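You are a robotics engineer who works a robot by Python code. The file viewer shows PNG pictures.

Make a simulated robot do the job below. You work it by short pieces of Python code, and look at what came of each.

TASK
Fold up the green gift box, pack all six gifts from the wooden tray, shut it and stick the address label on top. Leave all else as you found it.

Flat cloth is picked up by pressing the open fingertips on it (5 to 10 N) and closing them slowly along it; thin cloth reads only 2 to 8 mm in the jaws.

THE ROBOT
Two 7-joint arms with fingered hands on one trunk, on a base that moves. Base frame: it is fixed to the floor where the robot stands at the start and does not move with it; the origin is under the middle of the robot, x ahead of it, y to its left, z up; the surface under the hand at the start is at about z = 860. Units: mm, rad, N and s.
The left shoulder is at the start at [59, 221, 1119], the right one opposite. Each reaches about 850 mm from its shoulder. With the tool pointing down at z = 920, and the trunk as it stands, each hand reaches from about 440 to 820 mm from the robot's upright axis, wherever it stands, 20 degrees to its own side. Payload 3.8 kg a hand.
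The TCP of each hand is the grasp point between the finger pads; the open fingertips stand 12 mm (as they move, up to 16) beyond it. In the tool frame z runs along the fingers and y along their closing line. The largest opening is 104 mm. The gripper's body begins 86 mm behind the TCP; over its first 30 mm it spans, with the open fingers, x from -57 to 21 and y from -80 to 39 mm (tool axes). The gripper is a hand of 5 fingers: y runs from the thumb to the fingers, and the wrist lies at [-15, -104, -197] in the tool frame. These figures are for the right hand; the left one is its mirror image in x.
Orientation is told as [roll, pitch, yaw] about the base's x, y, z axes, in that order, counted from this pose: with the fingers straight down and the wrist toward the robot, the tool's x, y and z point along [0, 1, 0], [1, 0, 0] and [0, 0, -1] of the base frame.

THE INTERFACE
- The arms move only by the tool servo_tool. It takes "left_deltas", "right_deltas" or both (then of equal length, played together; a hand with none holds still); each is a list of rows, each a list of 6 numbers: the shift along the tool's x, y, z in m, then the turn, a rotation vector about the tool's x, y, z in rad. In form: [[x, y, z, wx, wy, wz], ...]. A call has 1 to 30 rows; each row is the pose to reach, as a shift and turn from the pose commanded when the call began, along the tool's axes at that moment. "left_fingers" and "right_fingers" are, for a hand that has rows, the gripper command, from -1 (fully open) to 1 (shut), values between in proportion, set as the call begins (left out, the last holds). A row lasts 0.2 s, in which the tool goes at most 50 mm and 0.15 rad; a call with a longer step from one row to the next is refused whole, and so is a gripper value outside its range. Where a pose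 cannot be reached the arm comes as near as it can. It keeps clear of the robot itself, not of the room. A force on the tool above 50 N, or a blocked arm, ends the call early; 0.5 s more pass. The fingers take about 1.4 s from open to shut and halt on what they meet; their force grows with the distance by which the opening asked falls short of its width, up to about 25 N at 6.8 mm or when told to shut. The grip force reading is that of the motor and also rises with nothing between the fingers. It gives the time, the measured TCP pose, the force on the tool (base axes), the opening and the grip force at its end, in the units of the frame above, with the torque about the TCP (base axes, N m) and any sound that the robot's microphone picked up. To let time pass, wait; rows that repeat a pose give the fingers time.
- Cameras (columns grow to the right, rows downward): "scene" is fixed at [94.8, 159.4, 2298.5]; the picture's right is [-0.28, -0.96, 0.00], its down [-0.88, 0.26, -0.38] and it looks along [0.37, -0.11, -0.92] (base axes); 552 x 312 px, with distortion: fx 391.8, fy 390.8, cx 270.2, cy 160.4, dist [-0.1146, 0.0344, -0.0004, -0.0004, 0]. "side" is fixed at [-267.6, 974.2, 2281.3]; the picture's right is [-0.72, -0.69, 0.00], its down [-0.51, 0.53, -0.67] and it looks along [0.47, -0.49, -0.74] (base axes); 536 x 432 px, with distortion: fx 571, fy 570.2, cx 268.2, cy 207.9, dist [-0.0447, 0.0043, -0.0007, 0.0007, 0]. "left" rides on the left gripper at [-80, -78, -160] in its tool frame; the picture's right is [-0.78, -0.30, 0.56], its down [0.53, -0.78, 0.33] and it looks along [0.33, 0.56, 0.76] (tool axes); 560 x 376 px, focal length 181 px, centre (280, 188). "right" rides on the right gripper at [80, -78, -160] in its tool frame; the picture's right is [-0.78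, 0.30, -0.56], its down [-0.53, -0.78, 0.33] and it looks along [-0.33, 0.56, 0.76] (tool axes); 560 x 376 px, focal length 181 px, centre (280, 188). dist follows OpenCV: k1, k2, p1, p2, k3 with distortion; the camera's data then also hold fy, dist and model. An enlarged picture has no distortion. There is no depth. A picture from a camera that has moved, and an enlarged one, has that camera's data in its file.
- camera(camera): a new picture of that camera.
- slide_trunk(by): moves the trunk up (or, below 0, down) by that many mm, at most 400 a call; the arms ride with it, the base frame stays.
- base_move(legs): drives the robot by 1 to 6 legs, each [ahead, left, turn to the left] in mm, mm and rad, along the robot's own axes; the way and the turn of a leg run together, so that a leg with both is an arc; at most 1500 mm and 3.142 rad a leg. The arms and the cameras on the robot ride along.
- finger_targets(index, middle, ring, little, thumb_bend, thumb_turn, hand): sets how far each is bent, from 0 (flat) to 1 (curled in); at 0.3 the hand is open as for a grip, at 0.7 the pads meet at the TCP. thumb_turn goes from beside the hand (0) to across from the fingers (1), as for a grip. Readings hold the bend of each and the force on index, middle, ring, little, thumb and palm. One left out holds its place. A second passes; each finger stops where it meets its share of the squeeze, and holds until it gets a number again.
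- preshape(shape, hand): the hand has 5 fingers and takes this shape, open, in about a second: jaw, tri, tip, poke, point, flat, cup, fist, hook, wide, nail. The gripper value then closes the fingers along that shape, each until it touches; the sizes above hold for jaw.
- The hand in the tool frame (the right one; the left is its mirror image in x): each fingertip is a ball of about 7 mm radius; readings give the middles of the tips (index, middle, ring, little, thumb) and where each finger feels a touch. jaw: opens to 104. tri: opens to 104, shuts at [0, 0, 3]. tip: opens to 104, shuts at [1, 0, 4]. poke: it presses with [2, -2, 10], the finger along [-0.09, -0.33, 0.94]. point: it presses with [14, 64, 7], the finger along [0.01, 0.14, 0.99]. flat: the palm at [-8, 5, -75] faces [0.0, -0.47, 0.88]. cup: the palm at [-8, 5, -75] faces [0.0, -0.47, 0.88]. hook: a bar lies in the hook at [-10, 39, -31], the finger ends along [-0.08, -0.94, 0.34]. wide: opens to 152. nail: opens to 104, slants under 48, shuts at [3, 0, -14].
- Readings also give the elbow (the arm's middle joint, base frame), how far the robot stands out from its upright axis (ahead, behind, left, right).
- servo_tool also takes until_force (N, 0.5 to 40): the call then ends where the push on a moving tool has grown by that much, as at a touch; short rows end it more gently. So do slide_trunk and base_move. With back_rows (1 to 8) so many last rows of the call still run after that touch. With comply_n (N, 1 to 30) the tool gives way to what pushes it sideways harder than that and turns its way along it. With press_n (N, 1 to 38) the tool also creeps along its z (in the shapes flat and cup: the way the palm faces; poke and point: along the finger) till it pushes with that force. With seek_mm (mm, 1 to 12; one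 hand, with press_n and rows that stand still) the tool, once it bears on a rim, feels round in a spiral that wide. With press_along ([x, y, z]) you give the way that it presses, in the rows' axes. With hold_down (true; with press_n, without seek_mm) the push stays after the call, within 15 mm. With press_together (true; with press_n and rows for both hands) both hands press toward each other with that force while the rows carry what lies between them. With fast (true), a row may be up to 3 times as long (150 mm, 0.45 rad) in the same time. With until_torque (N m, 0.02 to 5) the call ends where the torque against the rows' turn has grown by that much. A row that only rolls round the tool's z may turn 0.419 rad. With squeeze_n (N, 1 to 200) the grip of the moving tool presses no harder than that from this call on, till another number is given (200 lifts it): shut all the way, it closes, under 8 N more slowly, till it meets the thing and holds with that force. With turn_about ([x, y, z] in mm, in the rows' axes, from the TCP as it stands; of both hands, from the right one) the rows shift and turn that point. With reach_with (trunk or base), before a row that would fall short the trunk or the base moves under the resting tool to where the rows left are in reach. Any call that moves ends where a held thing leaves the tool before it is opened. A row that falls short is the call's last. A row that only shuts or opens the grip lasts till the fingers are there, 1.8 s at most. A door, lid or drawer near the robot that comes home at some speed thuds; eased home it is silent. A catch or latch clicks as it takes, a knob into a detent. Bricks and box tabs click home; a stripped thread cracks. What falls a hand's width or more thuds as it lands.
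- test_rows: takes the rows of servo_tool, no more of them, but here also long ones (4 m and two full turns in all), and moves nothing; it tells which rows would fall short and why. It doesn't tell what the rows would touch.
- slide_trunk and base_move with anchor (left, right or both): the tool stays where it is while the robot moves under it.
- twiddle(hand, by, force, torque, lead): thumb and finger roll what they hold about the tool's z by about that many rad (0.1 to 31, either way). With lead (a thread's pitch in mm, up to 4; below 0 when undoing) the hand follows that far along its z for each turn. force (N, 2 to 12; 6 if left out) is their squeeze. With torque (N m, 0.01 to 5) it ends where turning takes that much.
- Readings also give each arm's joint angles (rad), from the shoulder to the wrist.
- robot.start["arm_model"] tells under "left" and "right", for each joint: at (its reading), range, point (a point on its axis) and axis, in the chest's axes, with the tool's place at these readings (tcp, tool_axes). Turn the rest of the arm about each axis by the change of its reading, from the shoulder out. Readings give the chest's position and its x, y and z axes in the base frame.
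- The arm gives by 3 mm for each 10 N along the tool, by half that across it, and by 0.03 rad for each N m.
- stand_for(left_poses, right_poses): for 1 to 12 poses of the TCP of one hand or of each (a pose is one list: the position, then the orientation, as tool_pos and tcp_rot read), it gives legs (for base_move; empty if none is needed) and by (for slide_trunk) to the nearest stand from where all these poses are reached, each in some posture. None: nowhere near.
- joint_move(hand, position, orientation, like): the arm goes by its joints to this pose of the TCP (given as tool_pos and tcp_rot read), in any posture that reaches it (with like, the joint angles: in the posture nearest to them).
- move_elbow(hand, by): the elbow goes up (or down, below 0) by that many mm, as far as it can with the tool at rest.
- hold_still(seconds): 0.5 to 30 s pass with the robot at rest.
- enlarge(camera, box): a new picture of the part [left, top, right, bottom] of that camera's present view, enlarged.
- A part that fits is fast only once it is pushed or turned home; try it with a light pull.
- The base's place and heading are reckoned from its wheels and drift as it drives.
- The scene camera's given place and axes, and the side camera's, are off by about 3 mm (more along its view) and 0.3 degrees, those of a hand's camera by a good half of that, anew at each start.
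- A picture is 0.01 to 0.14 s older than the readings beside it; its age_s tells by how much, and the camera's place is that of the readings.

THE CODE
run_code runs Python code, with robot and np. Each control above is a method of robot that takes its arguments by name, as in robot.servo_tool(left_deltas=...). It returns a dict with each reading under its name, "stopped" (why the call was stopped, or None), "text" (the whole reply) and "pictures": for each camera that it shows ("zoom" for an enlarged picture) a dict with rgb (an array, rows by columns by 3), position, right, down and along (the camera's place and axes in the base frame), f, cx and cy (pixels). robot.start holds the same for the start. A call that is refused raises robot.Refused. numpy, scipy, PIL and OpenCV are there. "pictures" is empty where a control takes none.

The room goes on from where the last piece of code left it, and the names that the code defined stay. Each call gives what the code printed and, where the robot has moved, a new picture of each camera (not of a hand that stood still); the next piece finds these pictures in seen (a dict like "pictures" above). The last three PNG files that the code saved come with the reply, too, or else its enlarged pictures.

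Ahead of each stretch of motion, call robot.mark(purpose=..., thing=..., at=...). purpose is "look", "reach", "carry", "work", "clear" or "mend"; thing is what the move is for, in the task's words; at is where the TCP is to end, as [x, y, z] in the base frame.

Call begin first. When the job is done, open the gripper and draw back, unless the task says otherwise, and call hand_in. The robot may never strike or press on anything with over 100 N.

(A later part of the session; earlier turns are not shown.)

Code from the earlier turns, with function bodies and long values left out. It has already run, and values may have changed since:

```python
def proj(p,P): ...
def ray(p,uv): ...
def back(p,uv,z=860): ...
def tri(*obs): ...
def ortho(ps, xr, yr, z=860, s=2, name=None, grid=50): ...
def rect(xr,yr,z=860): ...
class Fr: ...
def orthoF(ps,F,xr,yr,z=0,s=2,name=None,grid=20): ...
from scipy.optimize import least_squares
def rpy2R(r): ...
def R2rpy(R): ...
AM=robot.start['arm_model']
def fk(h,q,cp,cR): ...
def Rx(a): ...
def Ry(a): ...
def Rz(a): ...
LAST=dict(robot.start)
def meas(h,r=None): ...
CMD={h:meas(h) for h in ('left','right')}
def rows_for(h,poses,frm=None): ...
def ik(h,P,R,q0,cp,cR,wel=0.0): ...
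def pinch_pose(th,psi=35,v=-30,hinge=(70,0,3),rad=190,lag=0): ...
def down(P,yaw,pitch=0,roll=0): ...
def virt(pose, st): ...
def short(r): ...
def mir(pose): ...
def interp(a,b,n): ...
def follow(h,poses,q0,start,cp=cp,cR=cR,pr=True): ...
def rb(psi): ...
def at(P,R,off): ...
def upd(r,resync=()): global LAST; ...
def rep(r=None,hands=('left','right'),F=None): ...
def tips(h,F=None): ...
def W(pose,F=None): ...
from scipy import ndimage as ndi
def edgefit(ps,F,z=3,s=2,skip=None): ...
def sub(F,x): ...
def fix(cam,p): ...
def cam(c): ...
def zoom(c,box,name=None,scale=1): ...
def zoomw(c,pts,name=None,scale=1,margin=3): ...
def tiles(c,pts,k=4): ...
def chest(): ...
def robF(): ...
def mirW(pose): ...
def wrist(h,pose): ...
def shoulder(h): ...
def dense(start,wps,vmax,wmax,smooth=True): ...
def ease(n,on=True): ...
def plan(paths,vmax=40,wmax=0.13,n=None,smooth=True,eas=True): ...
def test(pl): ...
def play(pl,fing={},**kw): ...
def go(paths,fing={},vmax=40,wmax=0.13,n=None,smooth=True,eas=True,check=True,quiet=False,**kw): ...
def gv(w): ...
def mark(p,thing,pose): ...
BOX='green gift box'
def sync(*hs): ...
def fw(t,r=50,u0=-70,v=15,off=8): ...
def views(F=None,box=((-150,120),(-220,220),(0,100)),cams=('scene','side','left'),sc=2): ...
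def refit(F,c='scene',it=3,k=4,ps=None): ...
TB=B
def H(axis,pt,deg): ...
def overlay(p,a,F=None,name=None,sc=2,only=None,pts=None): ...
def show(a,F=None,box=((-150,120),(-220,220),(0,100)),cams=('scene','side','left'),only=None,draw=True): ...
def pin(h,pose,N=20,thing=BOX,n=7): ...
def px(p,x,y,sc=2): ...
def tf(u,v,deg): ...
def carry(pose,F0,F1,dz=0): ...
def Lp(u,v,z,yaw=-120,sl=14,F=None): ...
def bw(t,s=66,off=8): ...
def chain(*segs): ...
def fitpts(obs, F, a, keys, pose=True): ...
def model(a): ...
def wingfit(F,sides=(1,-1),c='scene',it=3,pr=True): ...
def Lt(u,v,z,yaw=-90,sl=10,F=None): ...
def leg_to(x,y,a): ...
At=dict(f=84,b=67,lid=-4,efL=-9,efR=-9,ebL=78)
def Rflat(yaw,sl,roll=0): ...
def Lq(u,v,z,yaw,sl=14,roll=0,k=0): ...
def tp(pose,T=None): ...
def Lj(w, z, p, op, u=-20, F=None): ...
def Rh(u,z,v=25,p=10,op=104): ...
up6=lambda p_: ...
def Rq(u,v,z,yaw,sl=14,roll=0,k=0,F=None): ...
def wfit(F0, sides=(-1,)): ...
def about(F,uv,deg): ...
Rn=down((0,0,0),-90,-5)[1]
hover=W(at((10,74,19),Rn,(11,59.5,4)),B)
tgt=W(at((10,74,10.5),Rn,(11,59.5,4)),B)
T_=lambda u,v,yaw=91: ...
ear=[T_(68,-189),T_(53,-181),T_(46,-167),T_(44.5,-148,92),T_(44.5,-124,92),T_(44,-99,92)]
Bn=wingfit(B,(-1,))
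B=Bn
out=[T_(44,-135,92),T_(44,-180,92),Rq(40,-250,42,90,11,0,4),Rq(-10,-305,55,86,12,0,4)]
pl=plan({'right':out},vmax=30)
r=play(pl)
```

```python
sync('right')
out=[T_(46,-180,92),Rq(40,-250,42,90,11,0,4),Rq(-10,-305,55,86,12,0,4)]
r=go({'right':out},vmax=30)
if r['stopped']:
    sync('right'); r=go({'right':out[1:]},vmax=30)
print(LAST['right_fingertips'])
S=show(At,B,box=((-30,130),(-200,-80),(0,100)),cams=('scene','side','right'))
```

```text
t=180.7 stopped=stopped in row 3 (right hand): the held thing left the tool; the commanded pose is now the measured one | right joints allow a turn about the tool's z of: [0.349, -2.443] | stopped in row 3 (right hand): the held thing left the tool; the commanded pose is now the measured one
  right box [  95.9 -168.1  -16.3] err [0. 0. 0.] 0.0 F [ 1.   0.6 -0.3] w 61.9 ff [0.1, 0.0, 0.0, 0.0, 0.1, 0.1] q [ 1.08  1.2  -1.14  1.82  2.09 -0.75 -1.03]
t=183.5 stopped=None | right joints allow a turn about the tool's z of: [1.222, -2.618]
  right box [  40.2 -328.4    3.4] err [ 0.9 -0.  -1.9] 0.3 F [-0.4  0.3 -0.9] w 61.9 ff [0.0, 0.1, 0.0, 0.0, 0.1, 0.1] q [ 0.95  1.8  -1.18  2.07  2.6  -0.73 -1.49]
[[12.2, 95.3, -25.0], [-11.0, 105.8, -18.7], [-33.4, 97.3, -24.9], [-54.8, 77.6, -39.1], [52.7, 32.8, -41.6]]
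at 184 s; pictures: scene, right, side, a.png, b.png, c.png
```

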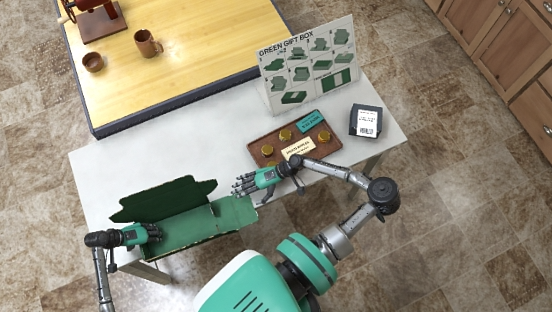

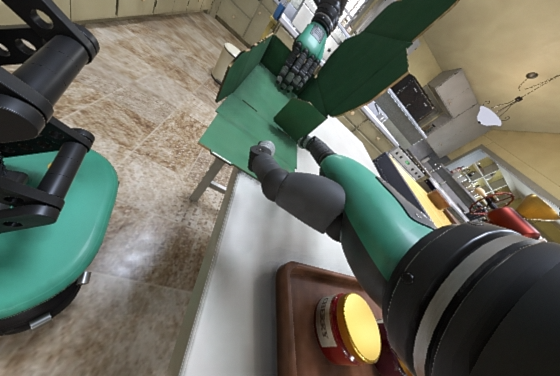

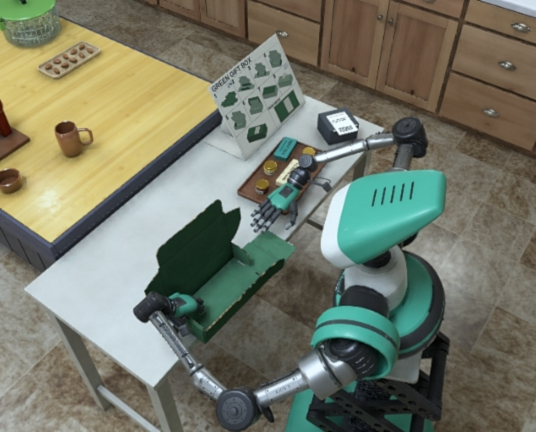

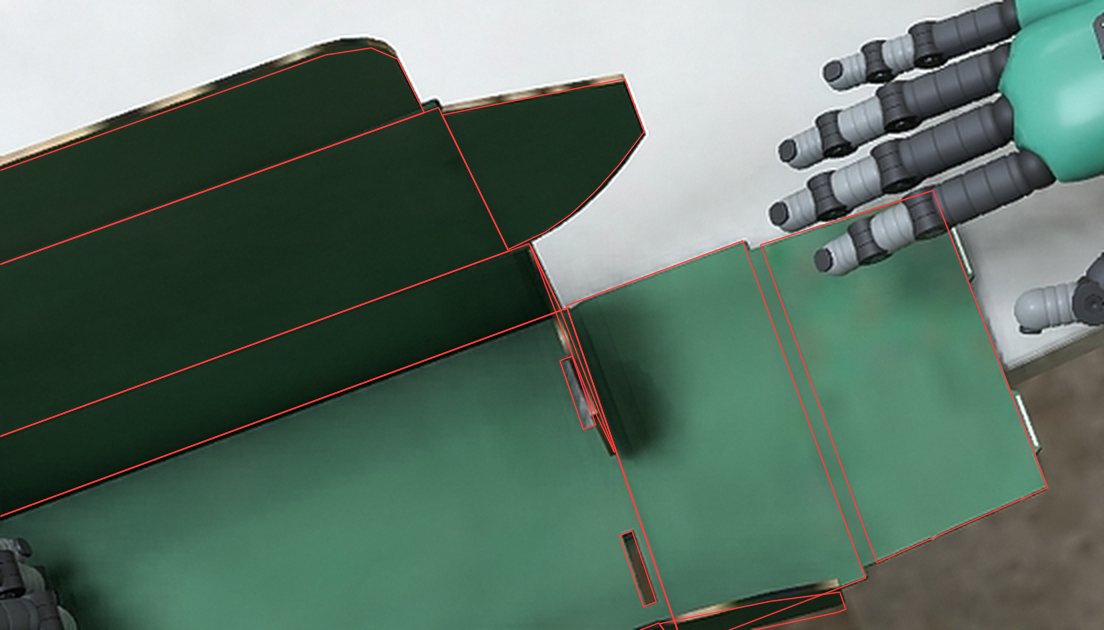

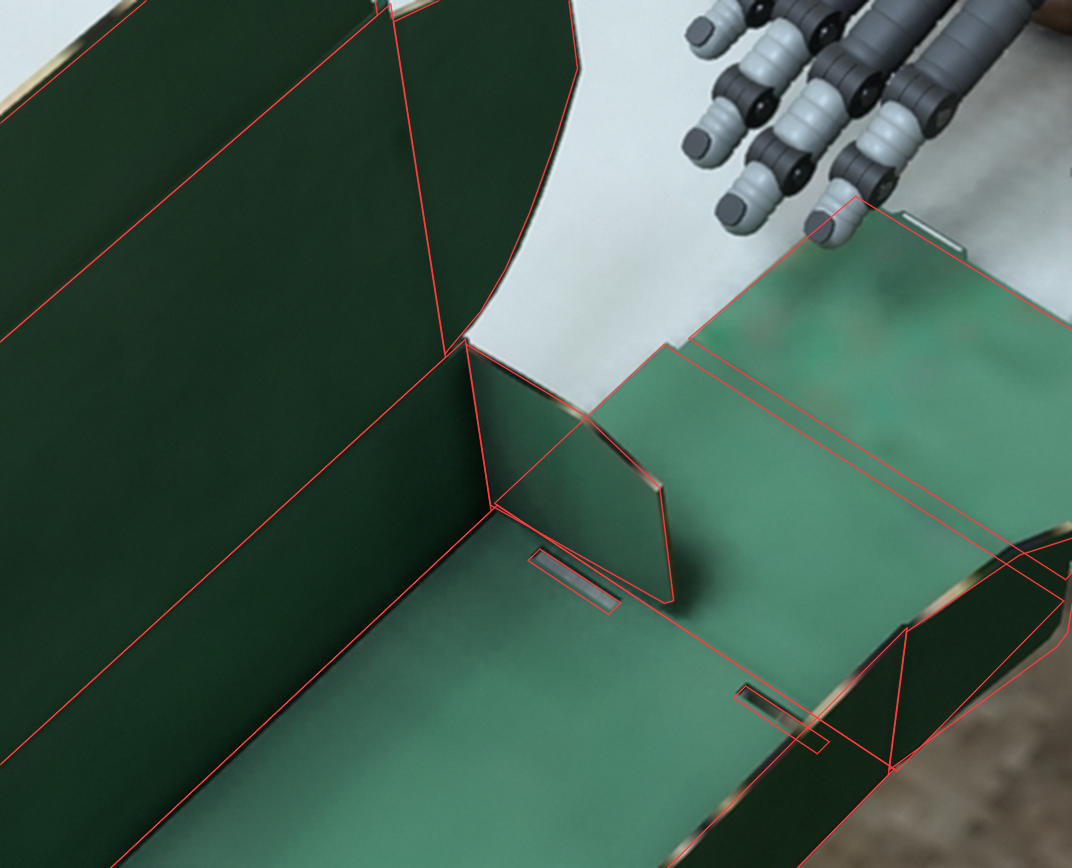

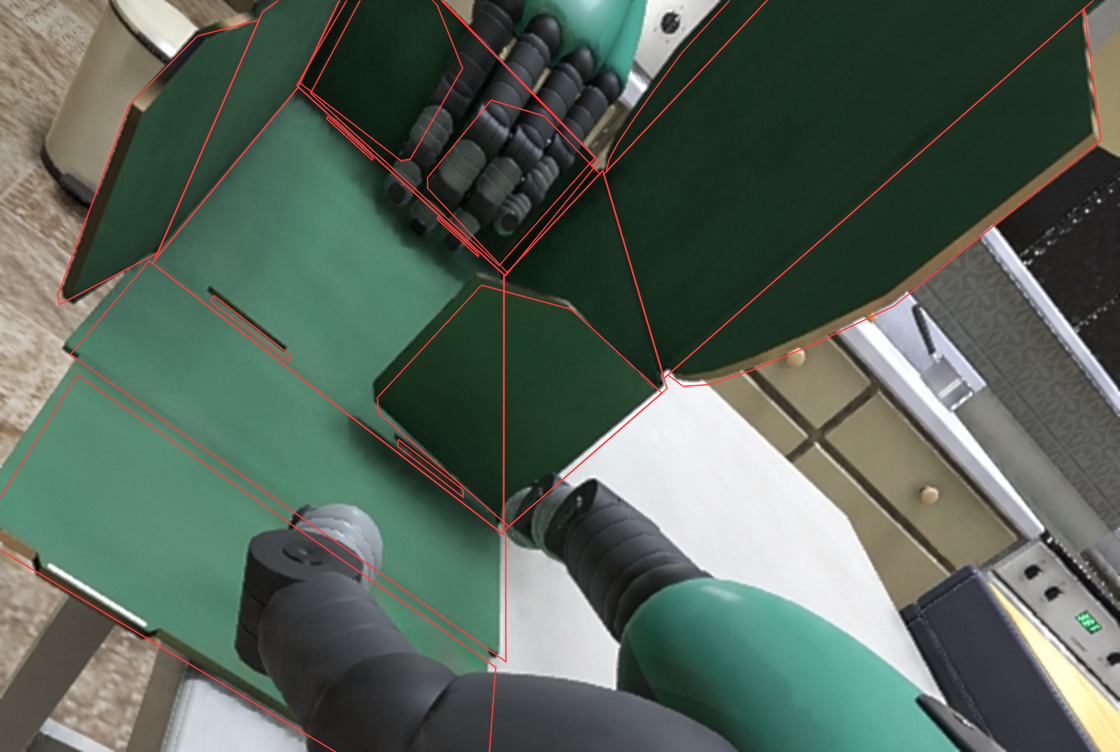

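```python
At['ebR']=89
leg=leg_to(*B.w([-520,-60,0])[:2],B.a); print(leg)
mark('reach',BOX,CMD['right'])
r=upd(robot.base_move(legs=[leg],anchor='both')); rep(r); print(LAST['robot x, y, heading'], LAST['chest position'])
Bn=wingfit(B,(-1,))
pl_=zoomw('left',Bn.w([[u,v,z] for u in(-90,90) for v in (-250,150) for z in (0,70)])); overlay(pl_,At,Bn,'a.png')
pr_=zoomw('right',Bn.w([[u,v,z] for u in(-90,90) for v in (-290,0) for z in (0,70)])); overlay(pr_,At,Bn,'b.png')
```

```text
[-64.41068050062296, 150.89419459430863, -0.3784661016023001]
t=188.1 stopped=None
  left box [  0.7 132.6  15.5] err [ 1.  -0.8  4.4] 2.7 F [-0.9  4.8 21.6] w 98.7 ff [0.0, 21.2, 0.0, 0.1, 0.1, 0.0] q [ 1.07  0.83 -0.76  1.59  1.63 -1.49 -1.  ]
  right box [  42.6 -330.     3.9] err [ 3.3 -1.6 -1.4] 0.3 F [ 0.6 -1.1 -0.9] w 61.3 ff [0.0, 0.1, 0.0, 0.1, 0.1, 0.0] q [ 1.26  0.94 -1.07  1.13  2.2  -1.4  -1.48]
[-25.8, 288.7, 0.094] [-8.2, 291.5, 1127.0]
wingfit [-70.   58.9   0. ] -2.84 43 0.01
at 188 s; pictures: scene, side, a.png, b.png
```

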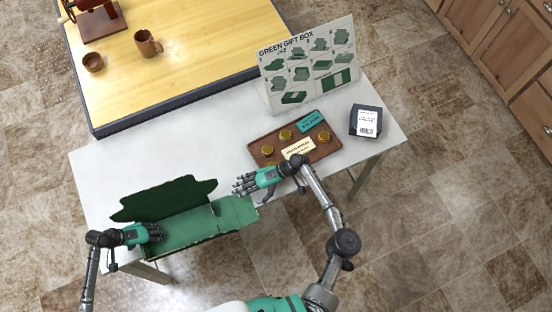

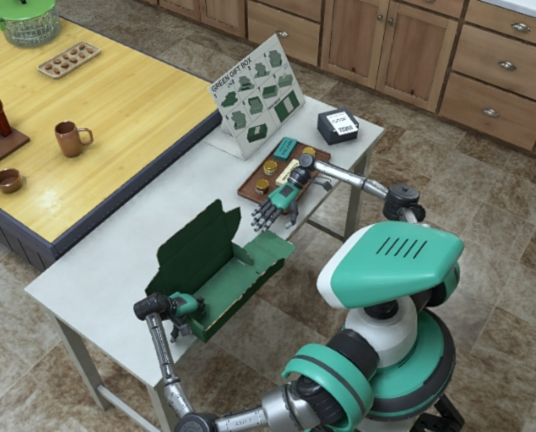

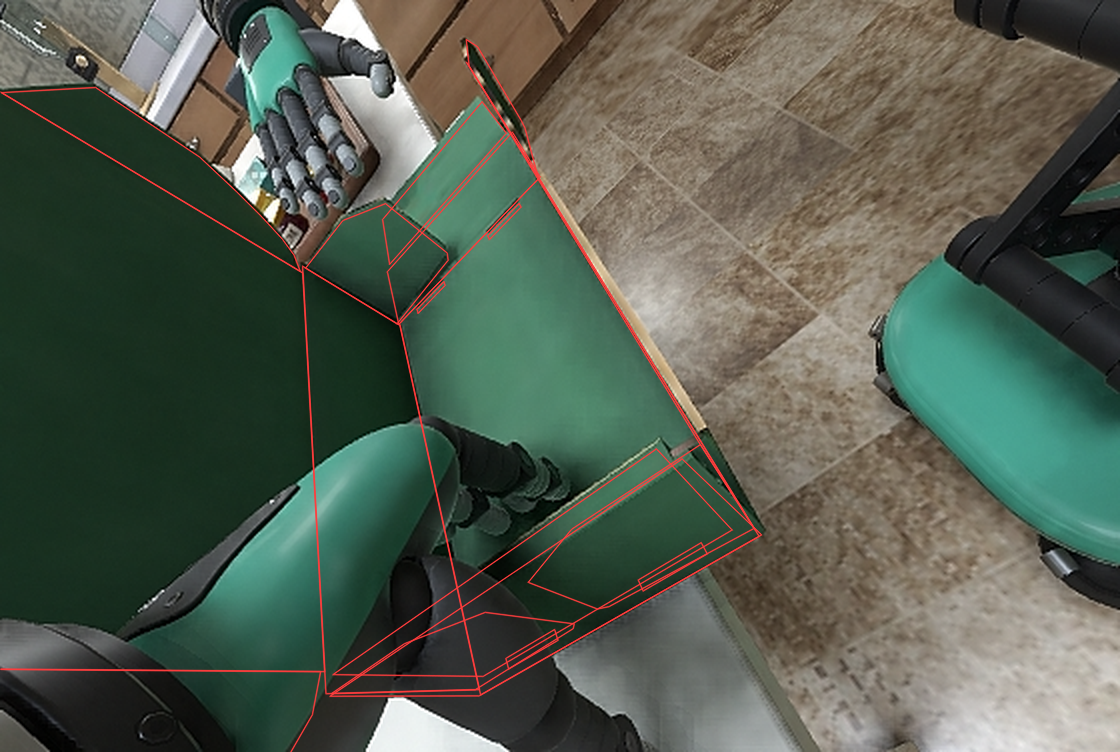

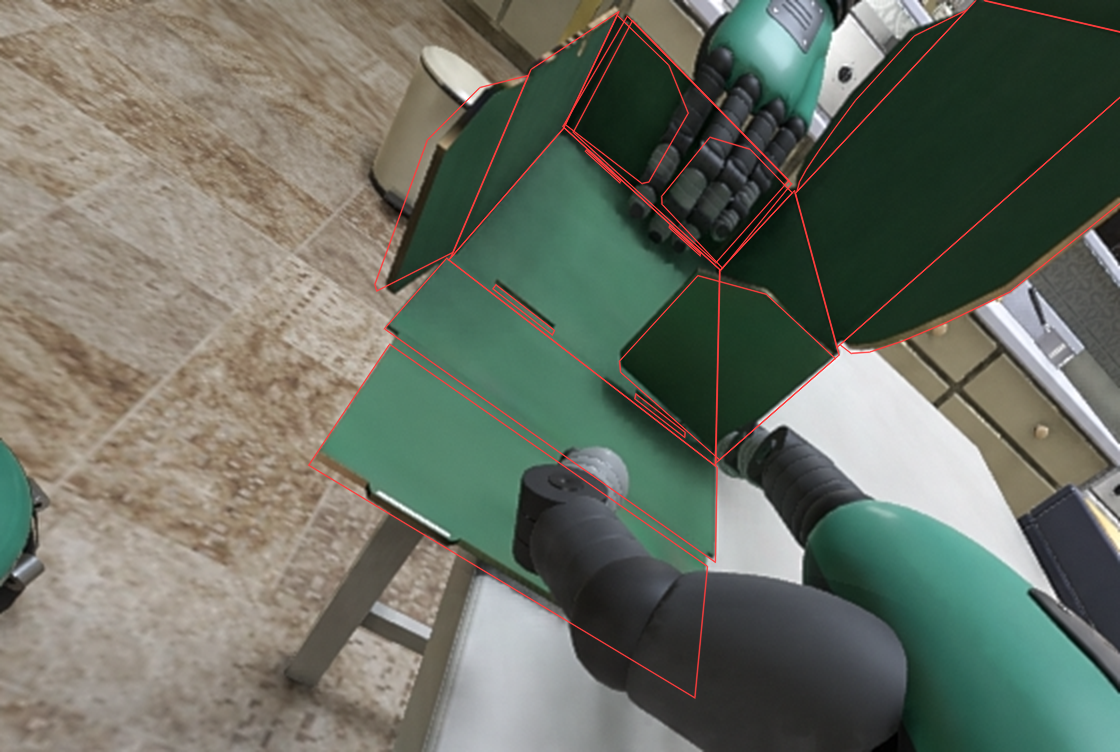

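```python
B=Bn; B2=B; sync('right'); FTR=np.array(LAST['right_fingertips'])
Mq=lambda u,v,z,yaw,sl,roll=0,k=0: Rq(u,-v,z,-yaw,sl,-roll,k)
earR=[Mq(-50,240,50,-76,14,4),Mq(-108,220,42,-60,15,12),Mq(-116,192,38,-56,16,17),Mq(-93,183,37,-56,16,20),Mq(-68,168,37,-58,16,22),Mq(-50,146,37,-63,16,22),Mq(-43,122,37,-67,16,22),Mq(-44,95,37,-70,16,22)]
for p_ in earR: print(tp(p_,FTR).round(0).tolist(), round(np.linalg.norm(wrist('right',p_)-shoulder('right'))))
pl=plan({'right':earR},vmax=24); assert test(pl)
mark('work',BOX,earR[-1])
r=play(pl); rep(r); print(tips('right').round(0).tolist())
Bn=wingfit(B,(-1,))
At['efR']=148
S=show(At,Bn,box=((-110,110),(-260,-40),(0,80)),cams=('scene','side'))
```

```text
[[-50.0, -240.0, 50.0], [-25.0, -234.0, 48.0], [-5.0, -248.0, 53.0], [10.0, -275.0, 64.0], [-103.0, -294.0, 49.0]] 434
[[-108.0, -220.0, 42.0], [-82.0, -220.0, 43.0], [-67.0, -238.0, 51.0], [-60.0, -267.0, 65.0], [-173.0, -260.0, 37.0]] 305
[[-116.0, -192.0, 38.0], [-90.0, -193.0, 41.0], [-77.0, -212.0, 51.0], [-72.0, -240.0, 67.0], [-182.0, -229.0, 32.0]] 265
[[-93.0, -183.0, 37.0], [-67.0, -184.0, 41.0], [-54.0, -202.0, 52.0], [-50.0, -229.0, 69.0], [-158.0, -221.0, 29.0]] 279
[[-68.0, -168.0, 37.0], [-42.0, -168.0, 41.0], [-29.0, -185.0, 54.0], [-24.0, -211.0, 71.0], [-131.0, -209.0, 28.0]] 301
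[[-50.0, -146.0, 37.0], [-24.0, -143.0, 41.0], [-10.0, -159.0, 54.0], [-2.0, -185.0, 71.0], [-109.0, -192.0, 28.0]] 331
[[-43.0, -122.0, 37.0], [-18.0, -118.0, 41.0], [-2.0, -132.0, 54.0], [8.0, -158.0, 71.0], [-99.0, -172.0, 28.0]] 348
[[-44.0, -95.0, 37.0], [-19.0, -89.0, 41.0], [-2.0, -103.0, 54.0], [8.0, -128.0, 71.0], [-97.0, -148.0, 28.0]] 355
t=191.8 stopped=None | right joints allow a turn about the tool's z of: [2.793, -3.142]
  left box [ -0.2 130.7  16.7] err [ 1.3 -5.2  5.6] 3.1 F [ 0.1 -2.4 19.9] w 98.7 ff [0.0, 21.6, 0.0, 0.1, 0.0, 0.0] q [ 1.08  0.83 -0.76  1.6   1.63 -1.49 -0.99]
  right box [ -41.  -190.     0.3] err [-1.9 -2.3 -1.5] 0.4 F [ 1.6 -0.9 -0.5] w 61.5 ff [1.9, 0.0, 0.0, 0.0, 0.0, 0.1] q [ 0.77  1.14 -0.77  2.13  1.42 -0.78 -0.75]
[[-46.0, -96.0, 35.0], [-22.0, -91.0, 41.0], [-4.0, -105.0, 52.0], [7.0, -131.0, 70.0], [-100.0, -152.0, 25.0]]
wingfit [-70.9  59.2   0. ] -2.8 37 0.25
at 192 s; pictures: scene, right, left, side, a.png, b.png
```

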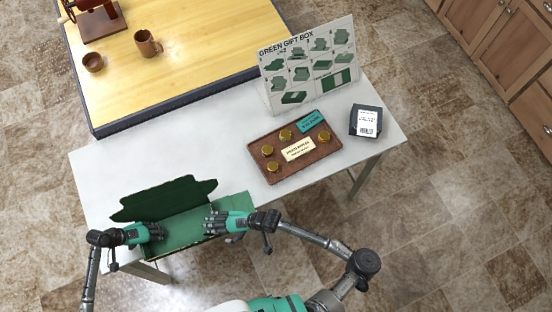

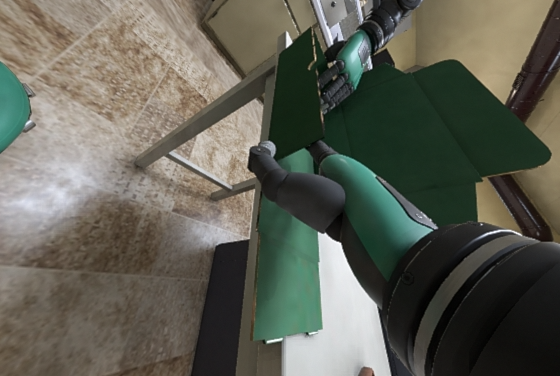

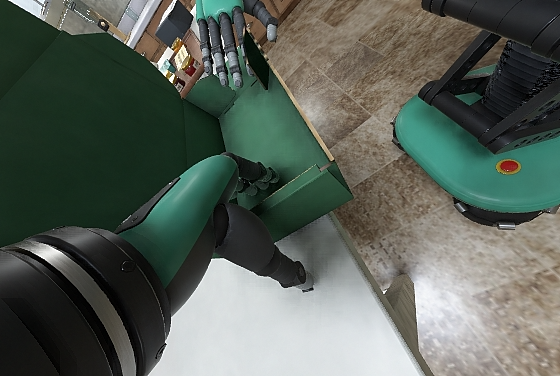

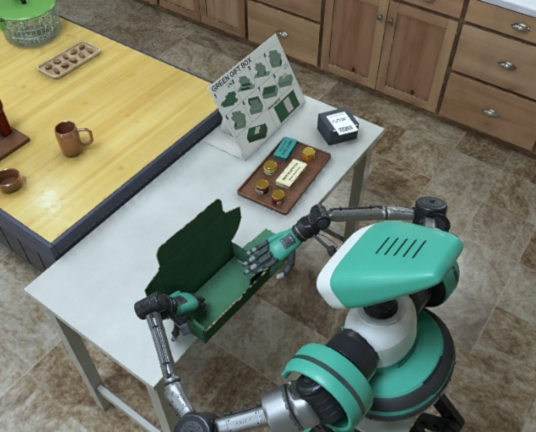

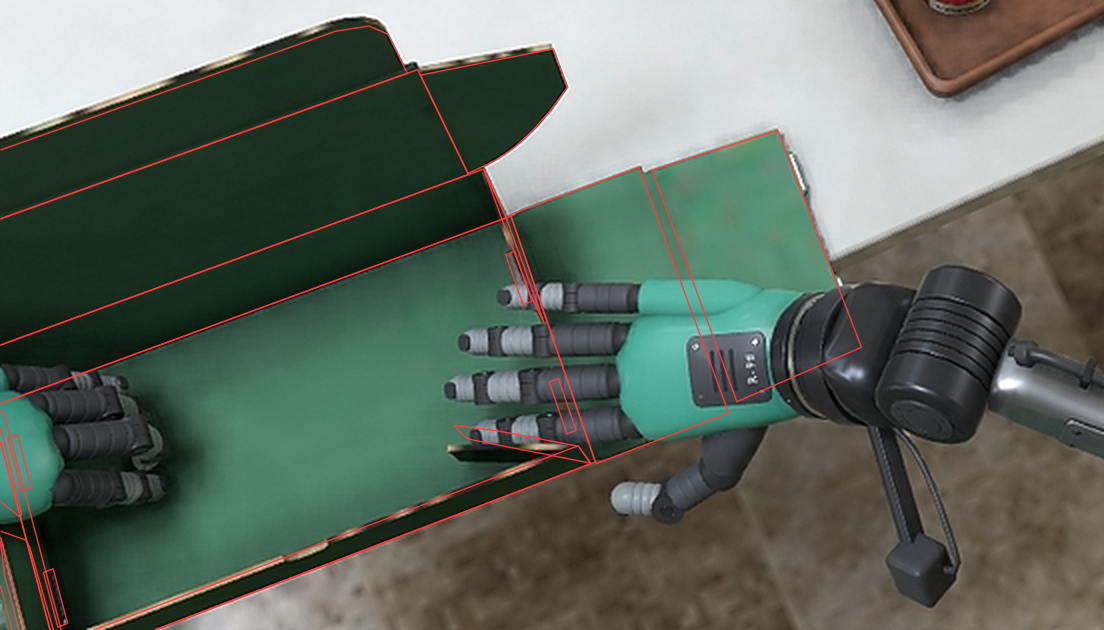

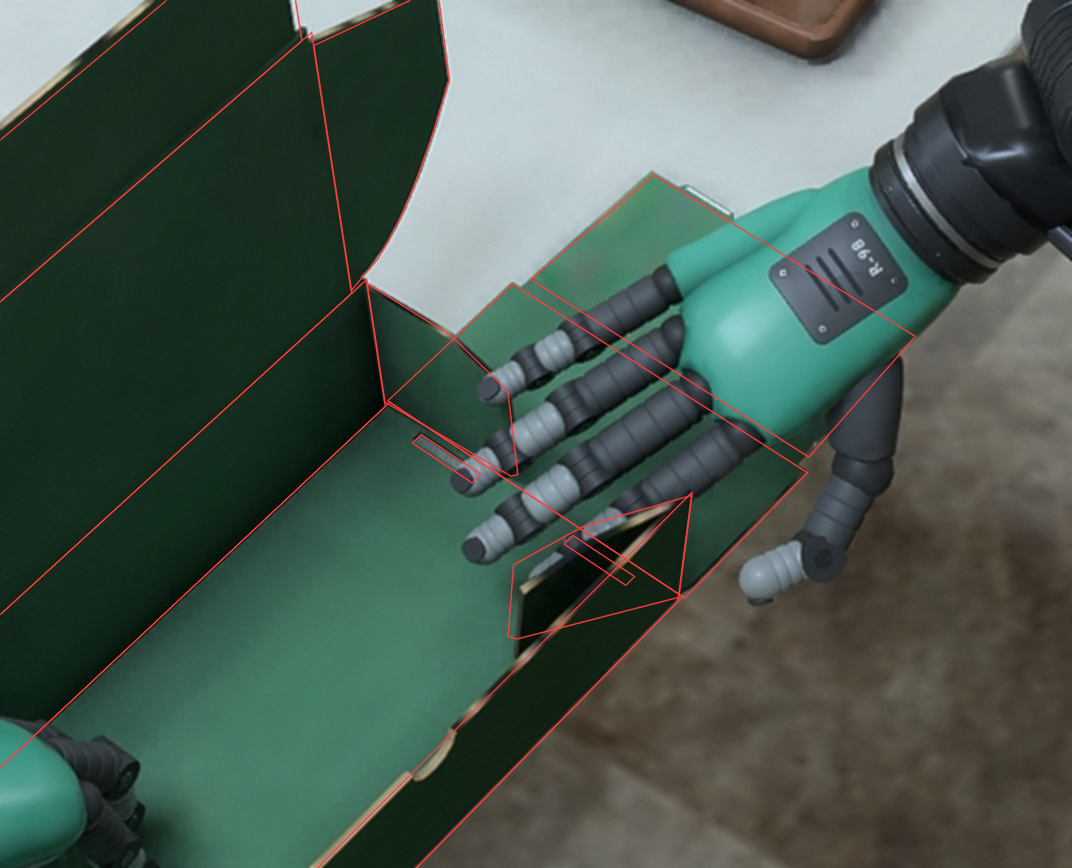

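```python
B=Bn; B2=B
outR=[Mq(-43,130,37,-70,16,22),Mq(-46,168,37,-68,15,16),Mq(-80,232,34,-56,10,6),Mq(-110,268,18,-46,6,0),Mq(-88,279,-6,-46,4,0,1)]
mark('reach',BOX,outR[-1])
r=go({'right':outR},vmax=32); print(tips('right').round(0).tolist())
At['efR']=82
S=show(At,B,box=((-130,110),(-330,-80),(0,80)),cams=('scene','side'))
```

```text
t=195.2 stopped=None | right joints allow a turn about the tool's z of: [0.873, -3.142]
  right box [-160.3 -335.7  -66.3] err [-2.5 -0.3 -0.2] 0.3 F [ 0.2 -0.5  0. ] w 62.7 ff [0.1, 0.0, 0.0, 0.1, 0.0, 0.0] q [ 1.51  1.88 -2.04  2.22  2.88 -0.31 -1.9 ]
[[-114.0, -271.0, -3.0], [-91.0, -279.0, -5.0], [-81.0, -302.0, -6.0], [-82.0, -334.0, 1.0], [-190.0, -290.0, -15.0]]
at 195 s; pictures: scene, right, side, a.png, b.png
```

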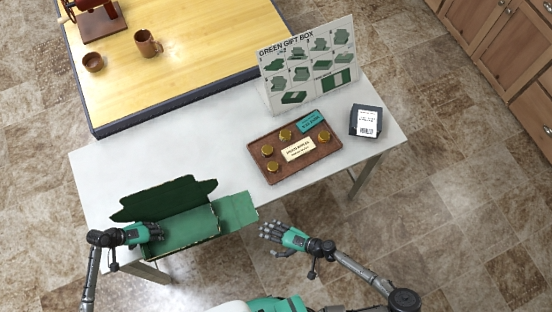

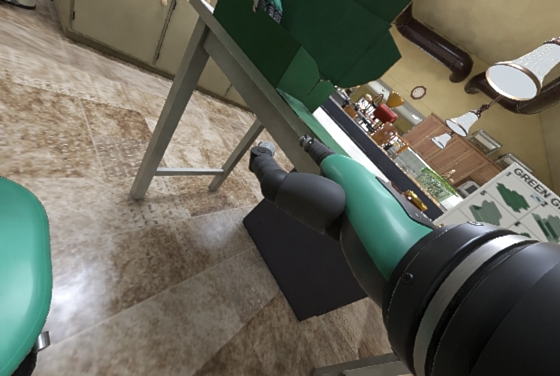

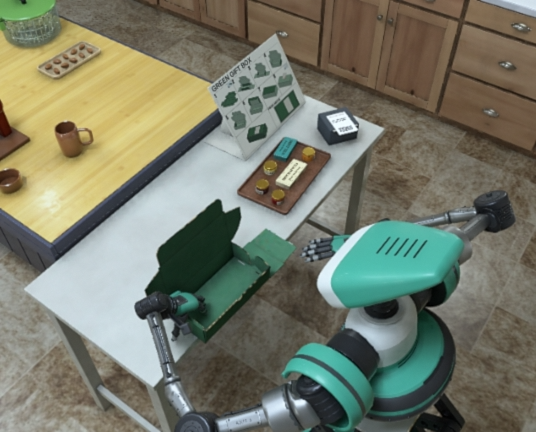

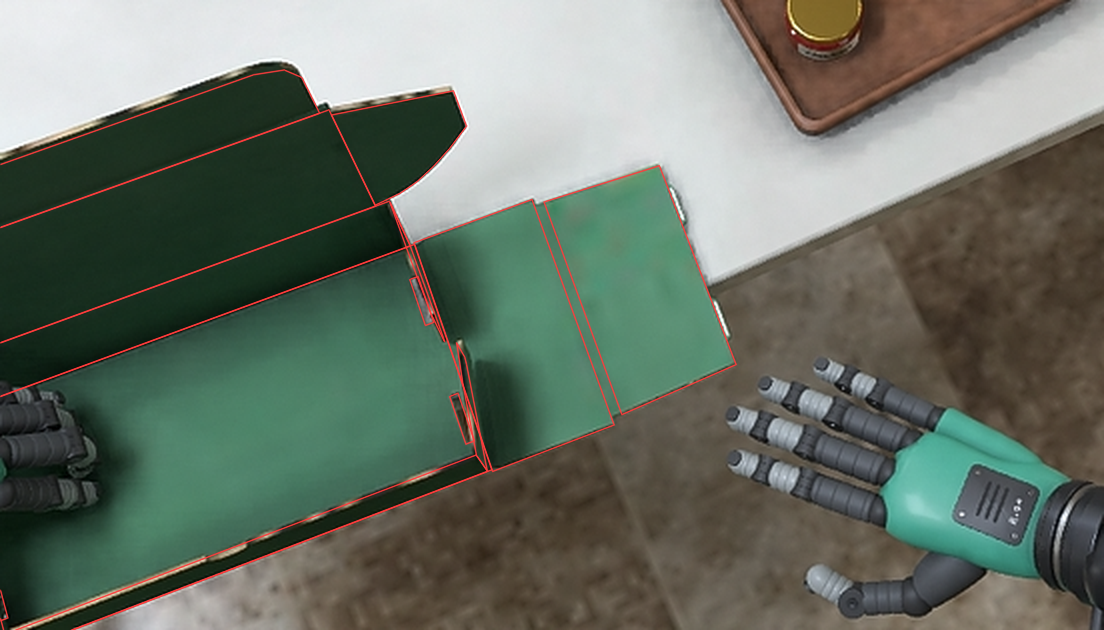

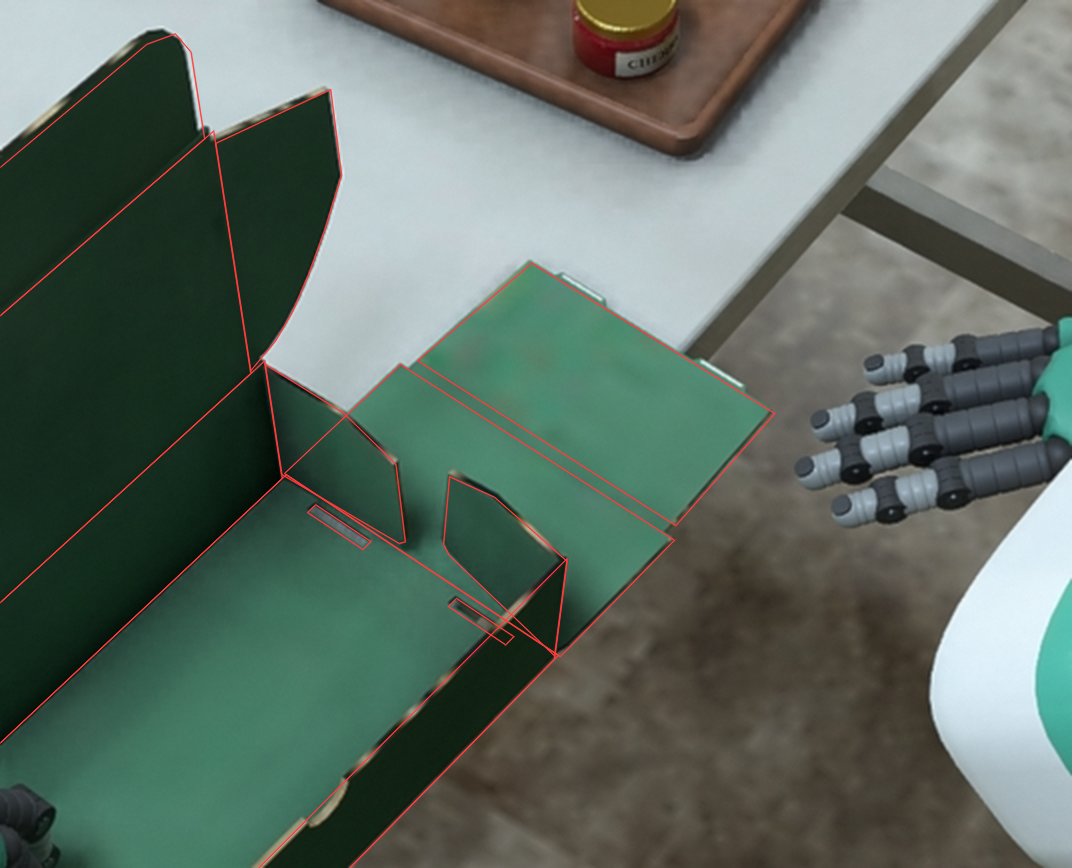

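```python
def Rj(w,z,p,op,u=-14,F=None):
    return W(at((u,-140.5-w,z),down((0,0,0),90,p)[1],(0,op/2+7.5,4.5)),F or B)
underR=[Mq(-72,266,-13,-46,3,0,1),Mq(-47,246,-13,-46,3,0,1)]
liftR=[Mq(-47,247,18,-48,4,0,1),Mq(-36,236,56,-64,6,0,1),Mq(-20,203,93,-82,9,0,1),Mq(-10,153,113,-90,12,0,1)]
ph2R=[Rj(32,108,36,66),Rj(8,127,46,66),Rj(-22,125,48,66),Rj(-46,104,45,66)]
ph3R=[Rj(-49,86,35,52),Rj(-52,66,23,50),Rj(-37,42,7,30),Rj(-14,34,0,7)]
pl=chain(({'right':underR},dict(vmax=25)),({'right':liftR},dict(vmax=22)))
print(robot.test_rows(right_deltas=rows_for('right',pl['right']))['text'][:500])
pl2=chain(({'right':underR},dict(vmax=35)),({'right':liftR},dict(vmax=35)),({'right':ph2R+ph3R},dict(vmax=35)))
print(len(pl2['right']),robot.test_rows(right_deltas=rows_for('right',pl2['right'][:30]))['text'][:500])
print(AM['right']['range'], LAST['right_elbow'])
```

```text
every row is in reach
right fingertips at the last pose, as now bent (base frame): [[465.0, 227.0, 977.0], [487.0, 238.0, 973.0], [510.0, 231.0, 975.0], [533.0, 210.0, 984.0], [431.0, 156.0, 975.0]]
25 every row is in reach
right fingertips at the last pose, as now bent (base frame): [[461.0, 350.0, 923.0], [483.0, 360.0, 916.0], [506.0, 354.0, 921.0], [529.0, 336.0, 936.0], [426.0, 281.0, 940.0]]
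[[-1.15192, 2.96706], [-0.40143, 2.56563], [-2.56563, 2.56563], [0.03491, 2.51327], [-2.86234, 2.86234], [-2.00713, 2.00713], [-3.00197, 3.00197]] [15.0, -219.2, 1121.0]
at 195 s; pictures: scene, side
```

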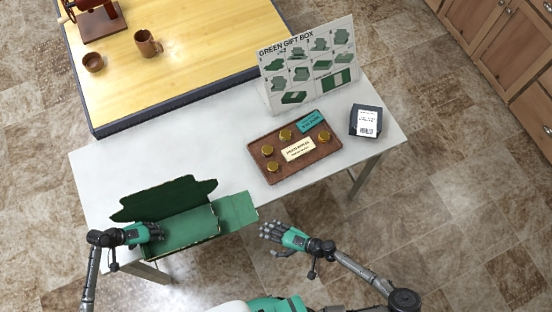

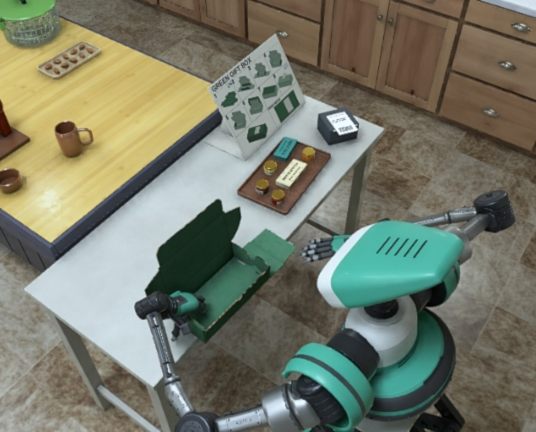

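```python
mark('work',BOX,liftR[-1])
r=play(pl); rep(r); print(tips('right').round(0).tolist())
At.update(oR=84,sR=5,iR=5,efR=86)
S=show(At,B,box=((-110,110),(-260,-40),(0,160)),cams=('scene','side','left'))
```

```text
t=198.5 stopped=None | right joints allow a turn about the tool's z of: [3.84, -2.094]
  left box [  3.2 131.9  16.8] err [ 3.7 -3.9  5.7] 3.2 F [ 5.4 -1.3 22.1] w 98.7 ff [0.0, 22.0, 0.0, 0.0, 0.0, 0.0] q [ 1.08  0.83 -0.76  1.59  1.63 -1.49 -0.98]
  right box [ -22.4 -249.9   65.8] err [-1.4 -0.3 -0.1] 0.1 F [ 0.2 -0.4  0.2] w 63.2 ff [0.0, 0.7, 0.0, 0.0, 0.1, 0.0] q [ 1.82  1.14 -1.76  1.63  2.5  -1.11 -1.36]
[[-34.0, -163.0, 118.0], [-11.0, -155.0, 110.0], [11.0, -163.0, 115.0], [32.0, -186.0, 125.0], [-75.0, -230.0, 115.0]]
at 198 s; pictures: scene, right, side, a.png, b.png, c.png
```

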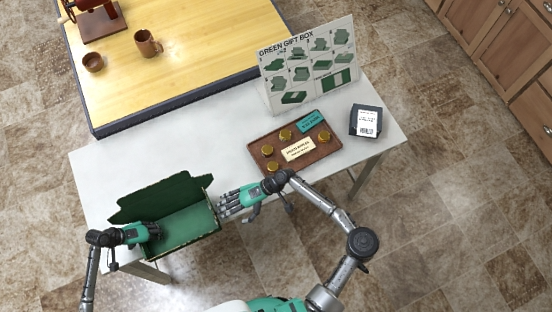

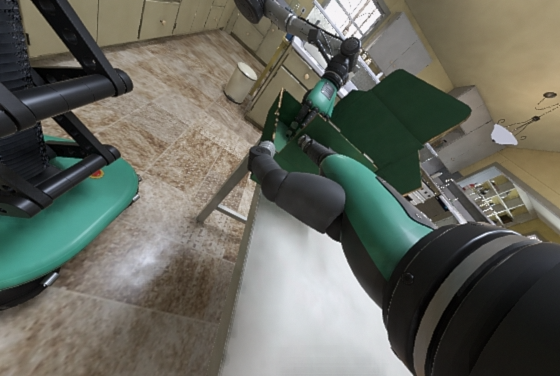

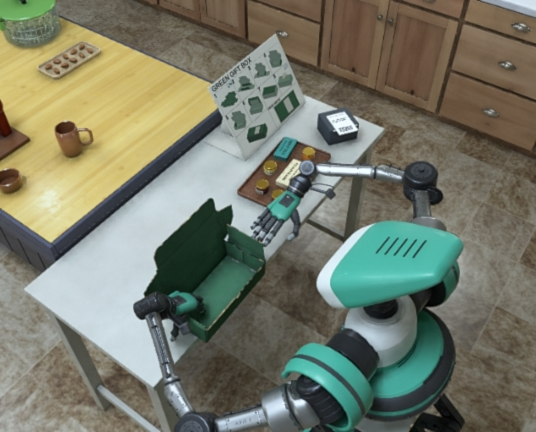

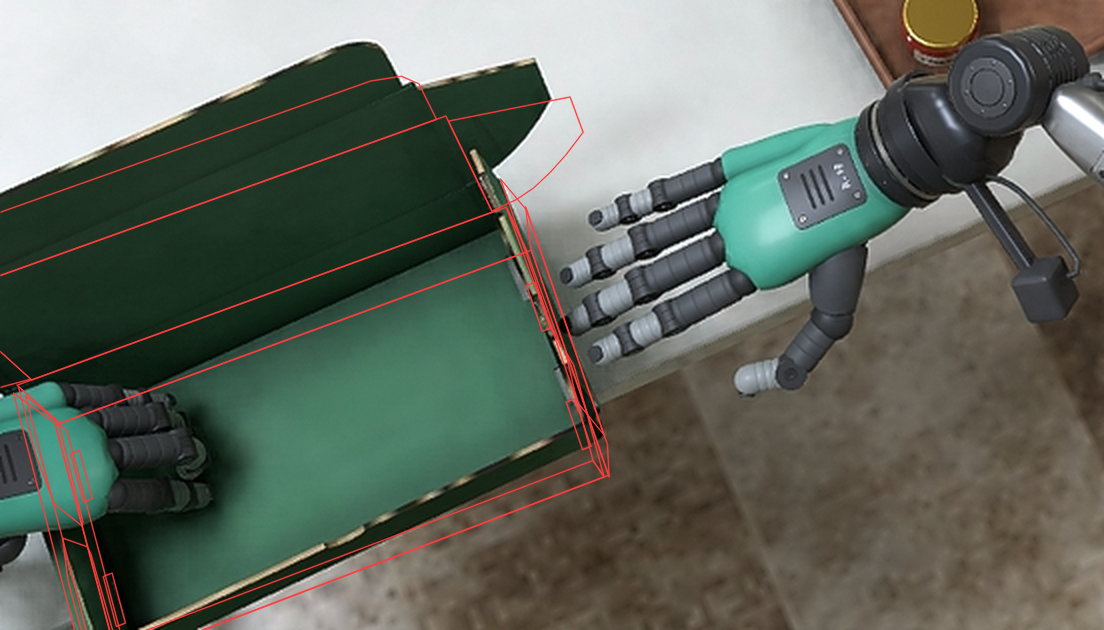

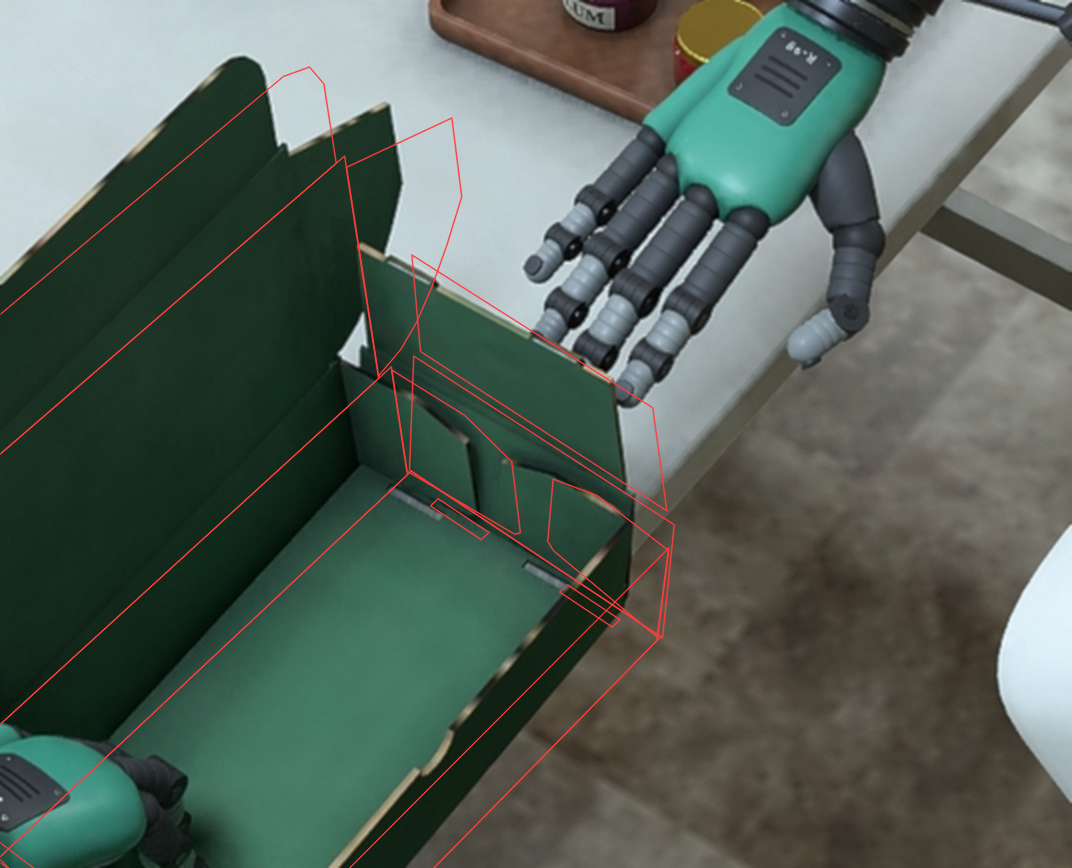

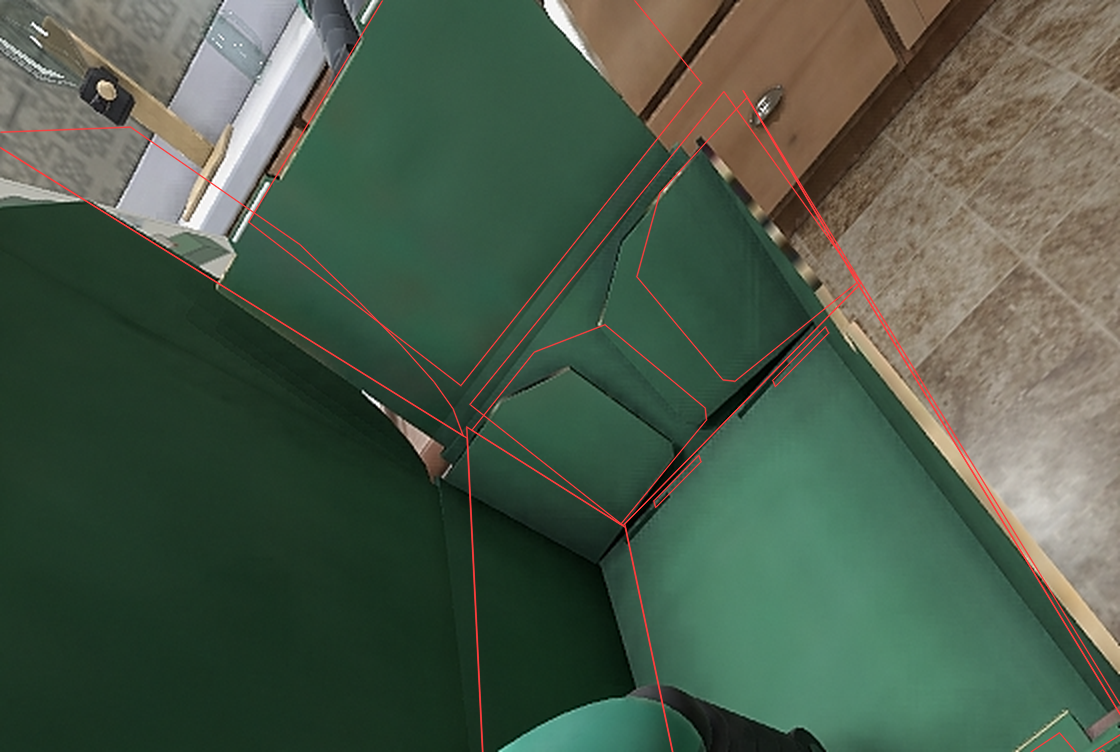

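```python
def inpoly(P,poly):
    x,y=P[:,0],P[:,1]; ins=np.zeros(len(P),bool)
    for (x0,y0),(x1,y1) in zip(poly,np.roll(poly,-1,0)):
        ins^=((y0>y)!=(y1>y))&(x<(x1-x0)*(y-y0)/(y1-y0+1e-12)+x0)
    return ins
def boxfit(F,a,keys=('f','b','lid','tuck'),cams=('scene','side'),ps=None,rad=(14,8,4,3),pr=True,skip=(),zmax=280):
    if ps is None:
        pts=F.w([[u,v,z] for u in(-110,130) for v in (-230,230) for z in (0,zmax)]); ps=[zoomw(c,pts) for c in cams]
    a=dict(a); ims=[]
    for p in ps:
        im=ndi.gaussian_filter(p['rgb'].astype(float),(0.6,0.6,0)); s=im.sum(2)+30
        ims.append(((im[...,1]-im[...,0])/s,(im[...,2]-im[...,0])/s,im.sum(2),im[...,0]))
    for rd in rad:
        M={k:v for k,v in model(a).items() if not k.startswith('slot')}; obs=[]
        for p,(g,bl,br,red) in zip(ps,ims):
            polys={k:proj(p,F.w(v)) for k,v in M.items()}; H_,W_=g.shape
            for k,V in M.items():
                if k in skip: continue
                for i in range(len(V)):
                    j=(i+1)%len(V); L=np.linalg.norm(V[j]-V[i]); n_=max(1,int(L/7)); ts=(np.arange(n_)+.5)/n_
                    X=F.w(V[i]+ts[:,None]*(V[j]-V[i])); uv=proj(p,X); e=polys[k][j]-polys[k][i]
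                    if np.linalg.norm(e)<2: continue
                    n=np.array([e[1],-e[0]])/np.linalg.norm(e); mm=p['f']/np.linalg.norm(X-p['position'],axis=1)
                    for sg in (1,-1):
                        o=np.ones(len(uv),bool)
                        for dd in (0.8,2.5,5):
                            for pp in polys.values(): o&=~inpoly(uv+sg*n*dd*mm[:,None],pp)
                        for t,c,m in zip(ts[o],uv[o],mm[o]):
                            d=np.linspace(-rd-2.5,rd+2.5,61); Q=c+sg*n*d[:,None]*m-0.5
                            if Q.min()<1 or Q[:,0].max()>W_-2 or Q[:,1].max()>H_-2: continue
                            sm=lambda A:ndi.map_coordinates(A,[Q[:,1],Q[:,0]],order=1)
                            gg=sm(g); gr=(gg>0.06)&(sm(bl)<0.14)
                            if not gr.any() or gr[-4:].any() or sm(br)[-4:].min()<260 or sm(bl)[-4:].max()>0.1: continue
                            kk=np.nonzero(gr)[0].max()
                            if kk<3: continue
                            R_=sm(red); lo=R_[max(0,kk-8):kk+1].min(); hi=R_[min(60,kk+3):min(61,kk+10)].max()
                            if hi-lo<25: continue
                            k0=max(0,kk-8)+np.argmin(R_[max(0,kk-8):kk+1]); k2=k0+np.argmax(R_[k0:]>(lo+hi)/2)
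                            obs.append((p,k,i,j,t,c+sg*n*(d[k2]-0.6)*m,sg*n,m))
        def mk(x):
            aa=dict(a); aa.update({k:a.get(k,0)+v for k,v in zip(keys,x[3:])}); return sub(F,(x[0],x[1],x[2]/300)),aa
        def f(x):
            FF,aa=mk(x); MM=model(aa); out=np.zeros(len(obs))
            for p in ps:
                ix=[q for q,o in enumerate(obs) if o[0] is p]
                if not ix: continue
                X=np.array([MM[obs[q][1]][obs[q][2]]*(1-obs[q][4])+MM[obs[q][1]][obs[q][3]]*obs[q][4] for q in ix])
                out[ix]=((proj(p,FF.w(X))-np.array([obs[q][5] for q in ix]))*np.array([obs[q][6] for q in ix])).sum(1)/np.array([obs[q][7] for q in ix])
            return np.r_[out,0.02*x[:3],0.08*x[3:]]
        r=least_squares(f,np.zeros(3+len(keys)),loss='cauchy',f_scale=max(0.8,rd/5)); F,a=mk(r.x)
    if pr: print('boxfit',TB.l(F.o).round(1),round(np.degrees(F.a-TB.a),2),{k:round(float(a[k]),1) for k in keys},len(obs),np.median(np.abs(r.fun[:len(obs)])).round(2))
    return F,a,ps
Bn,An,ps=boxfit(about(B,(12,75),5.5),At)
for p,n in zip(ps,('a.png','b.png')): overlay(p,An,Bn,n)
overlay(S['left'],An,Bn,'c.png');
```

```text
boxfit [-60.1  62.    0. ] 1.98 {'f': 82.8, 'b': 87.0, 'lid': -0.9, 'tuck': -2.1} 293 0.49
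at 198 s; pictures: a.png, b.png, c.png
```

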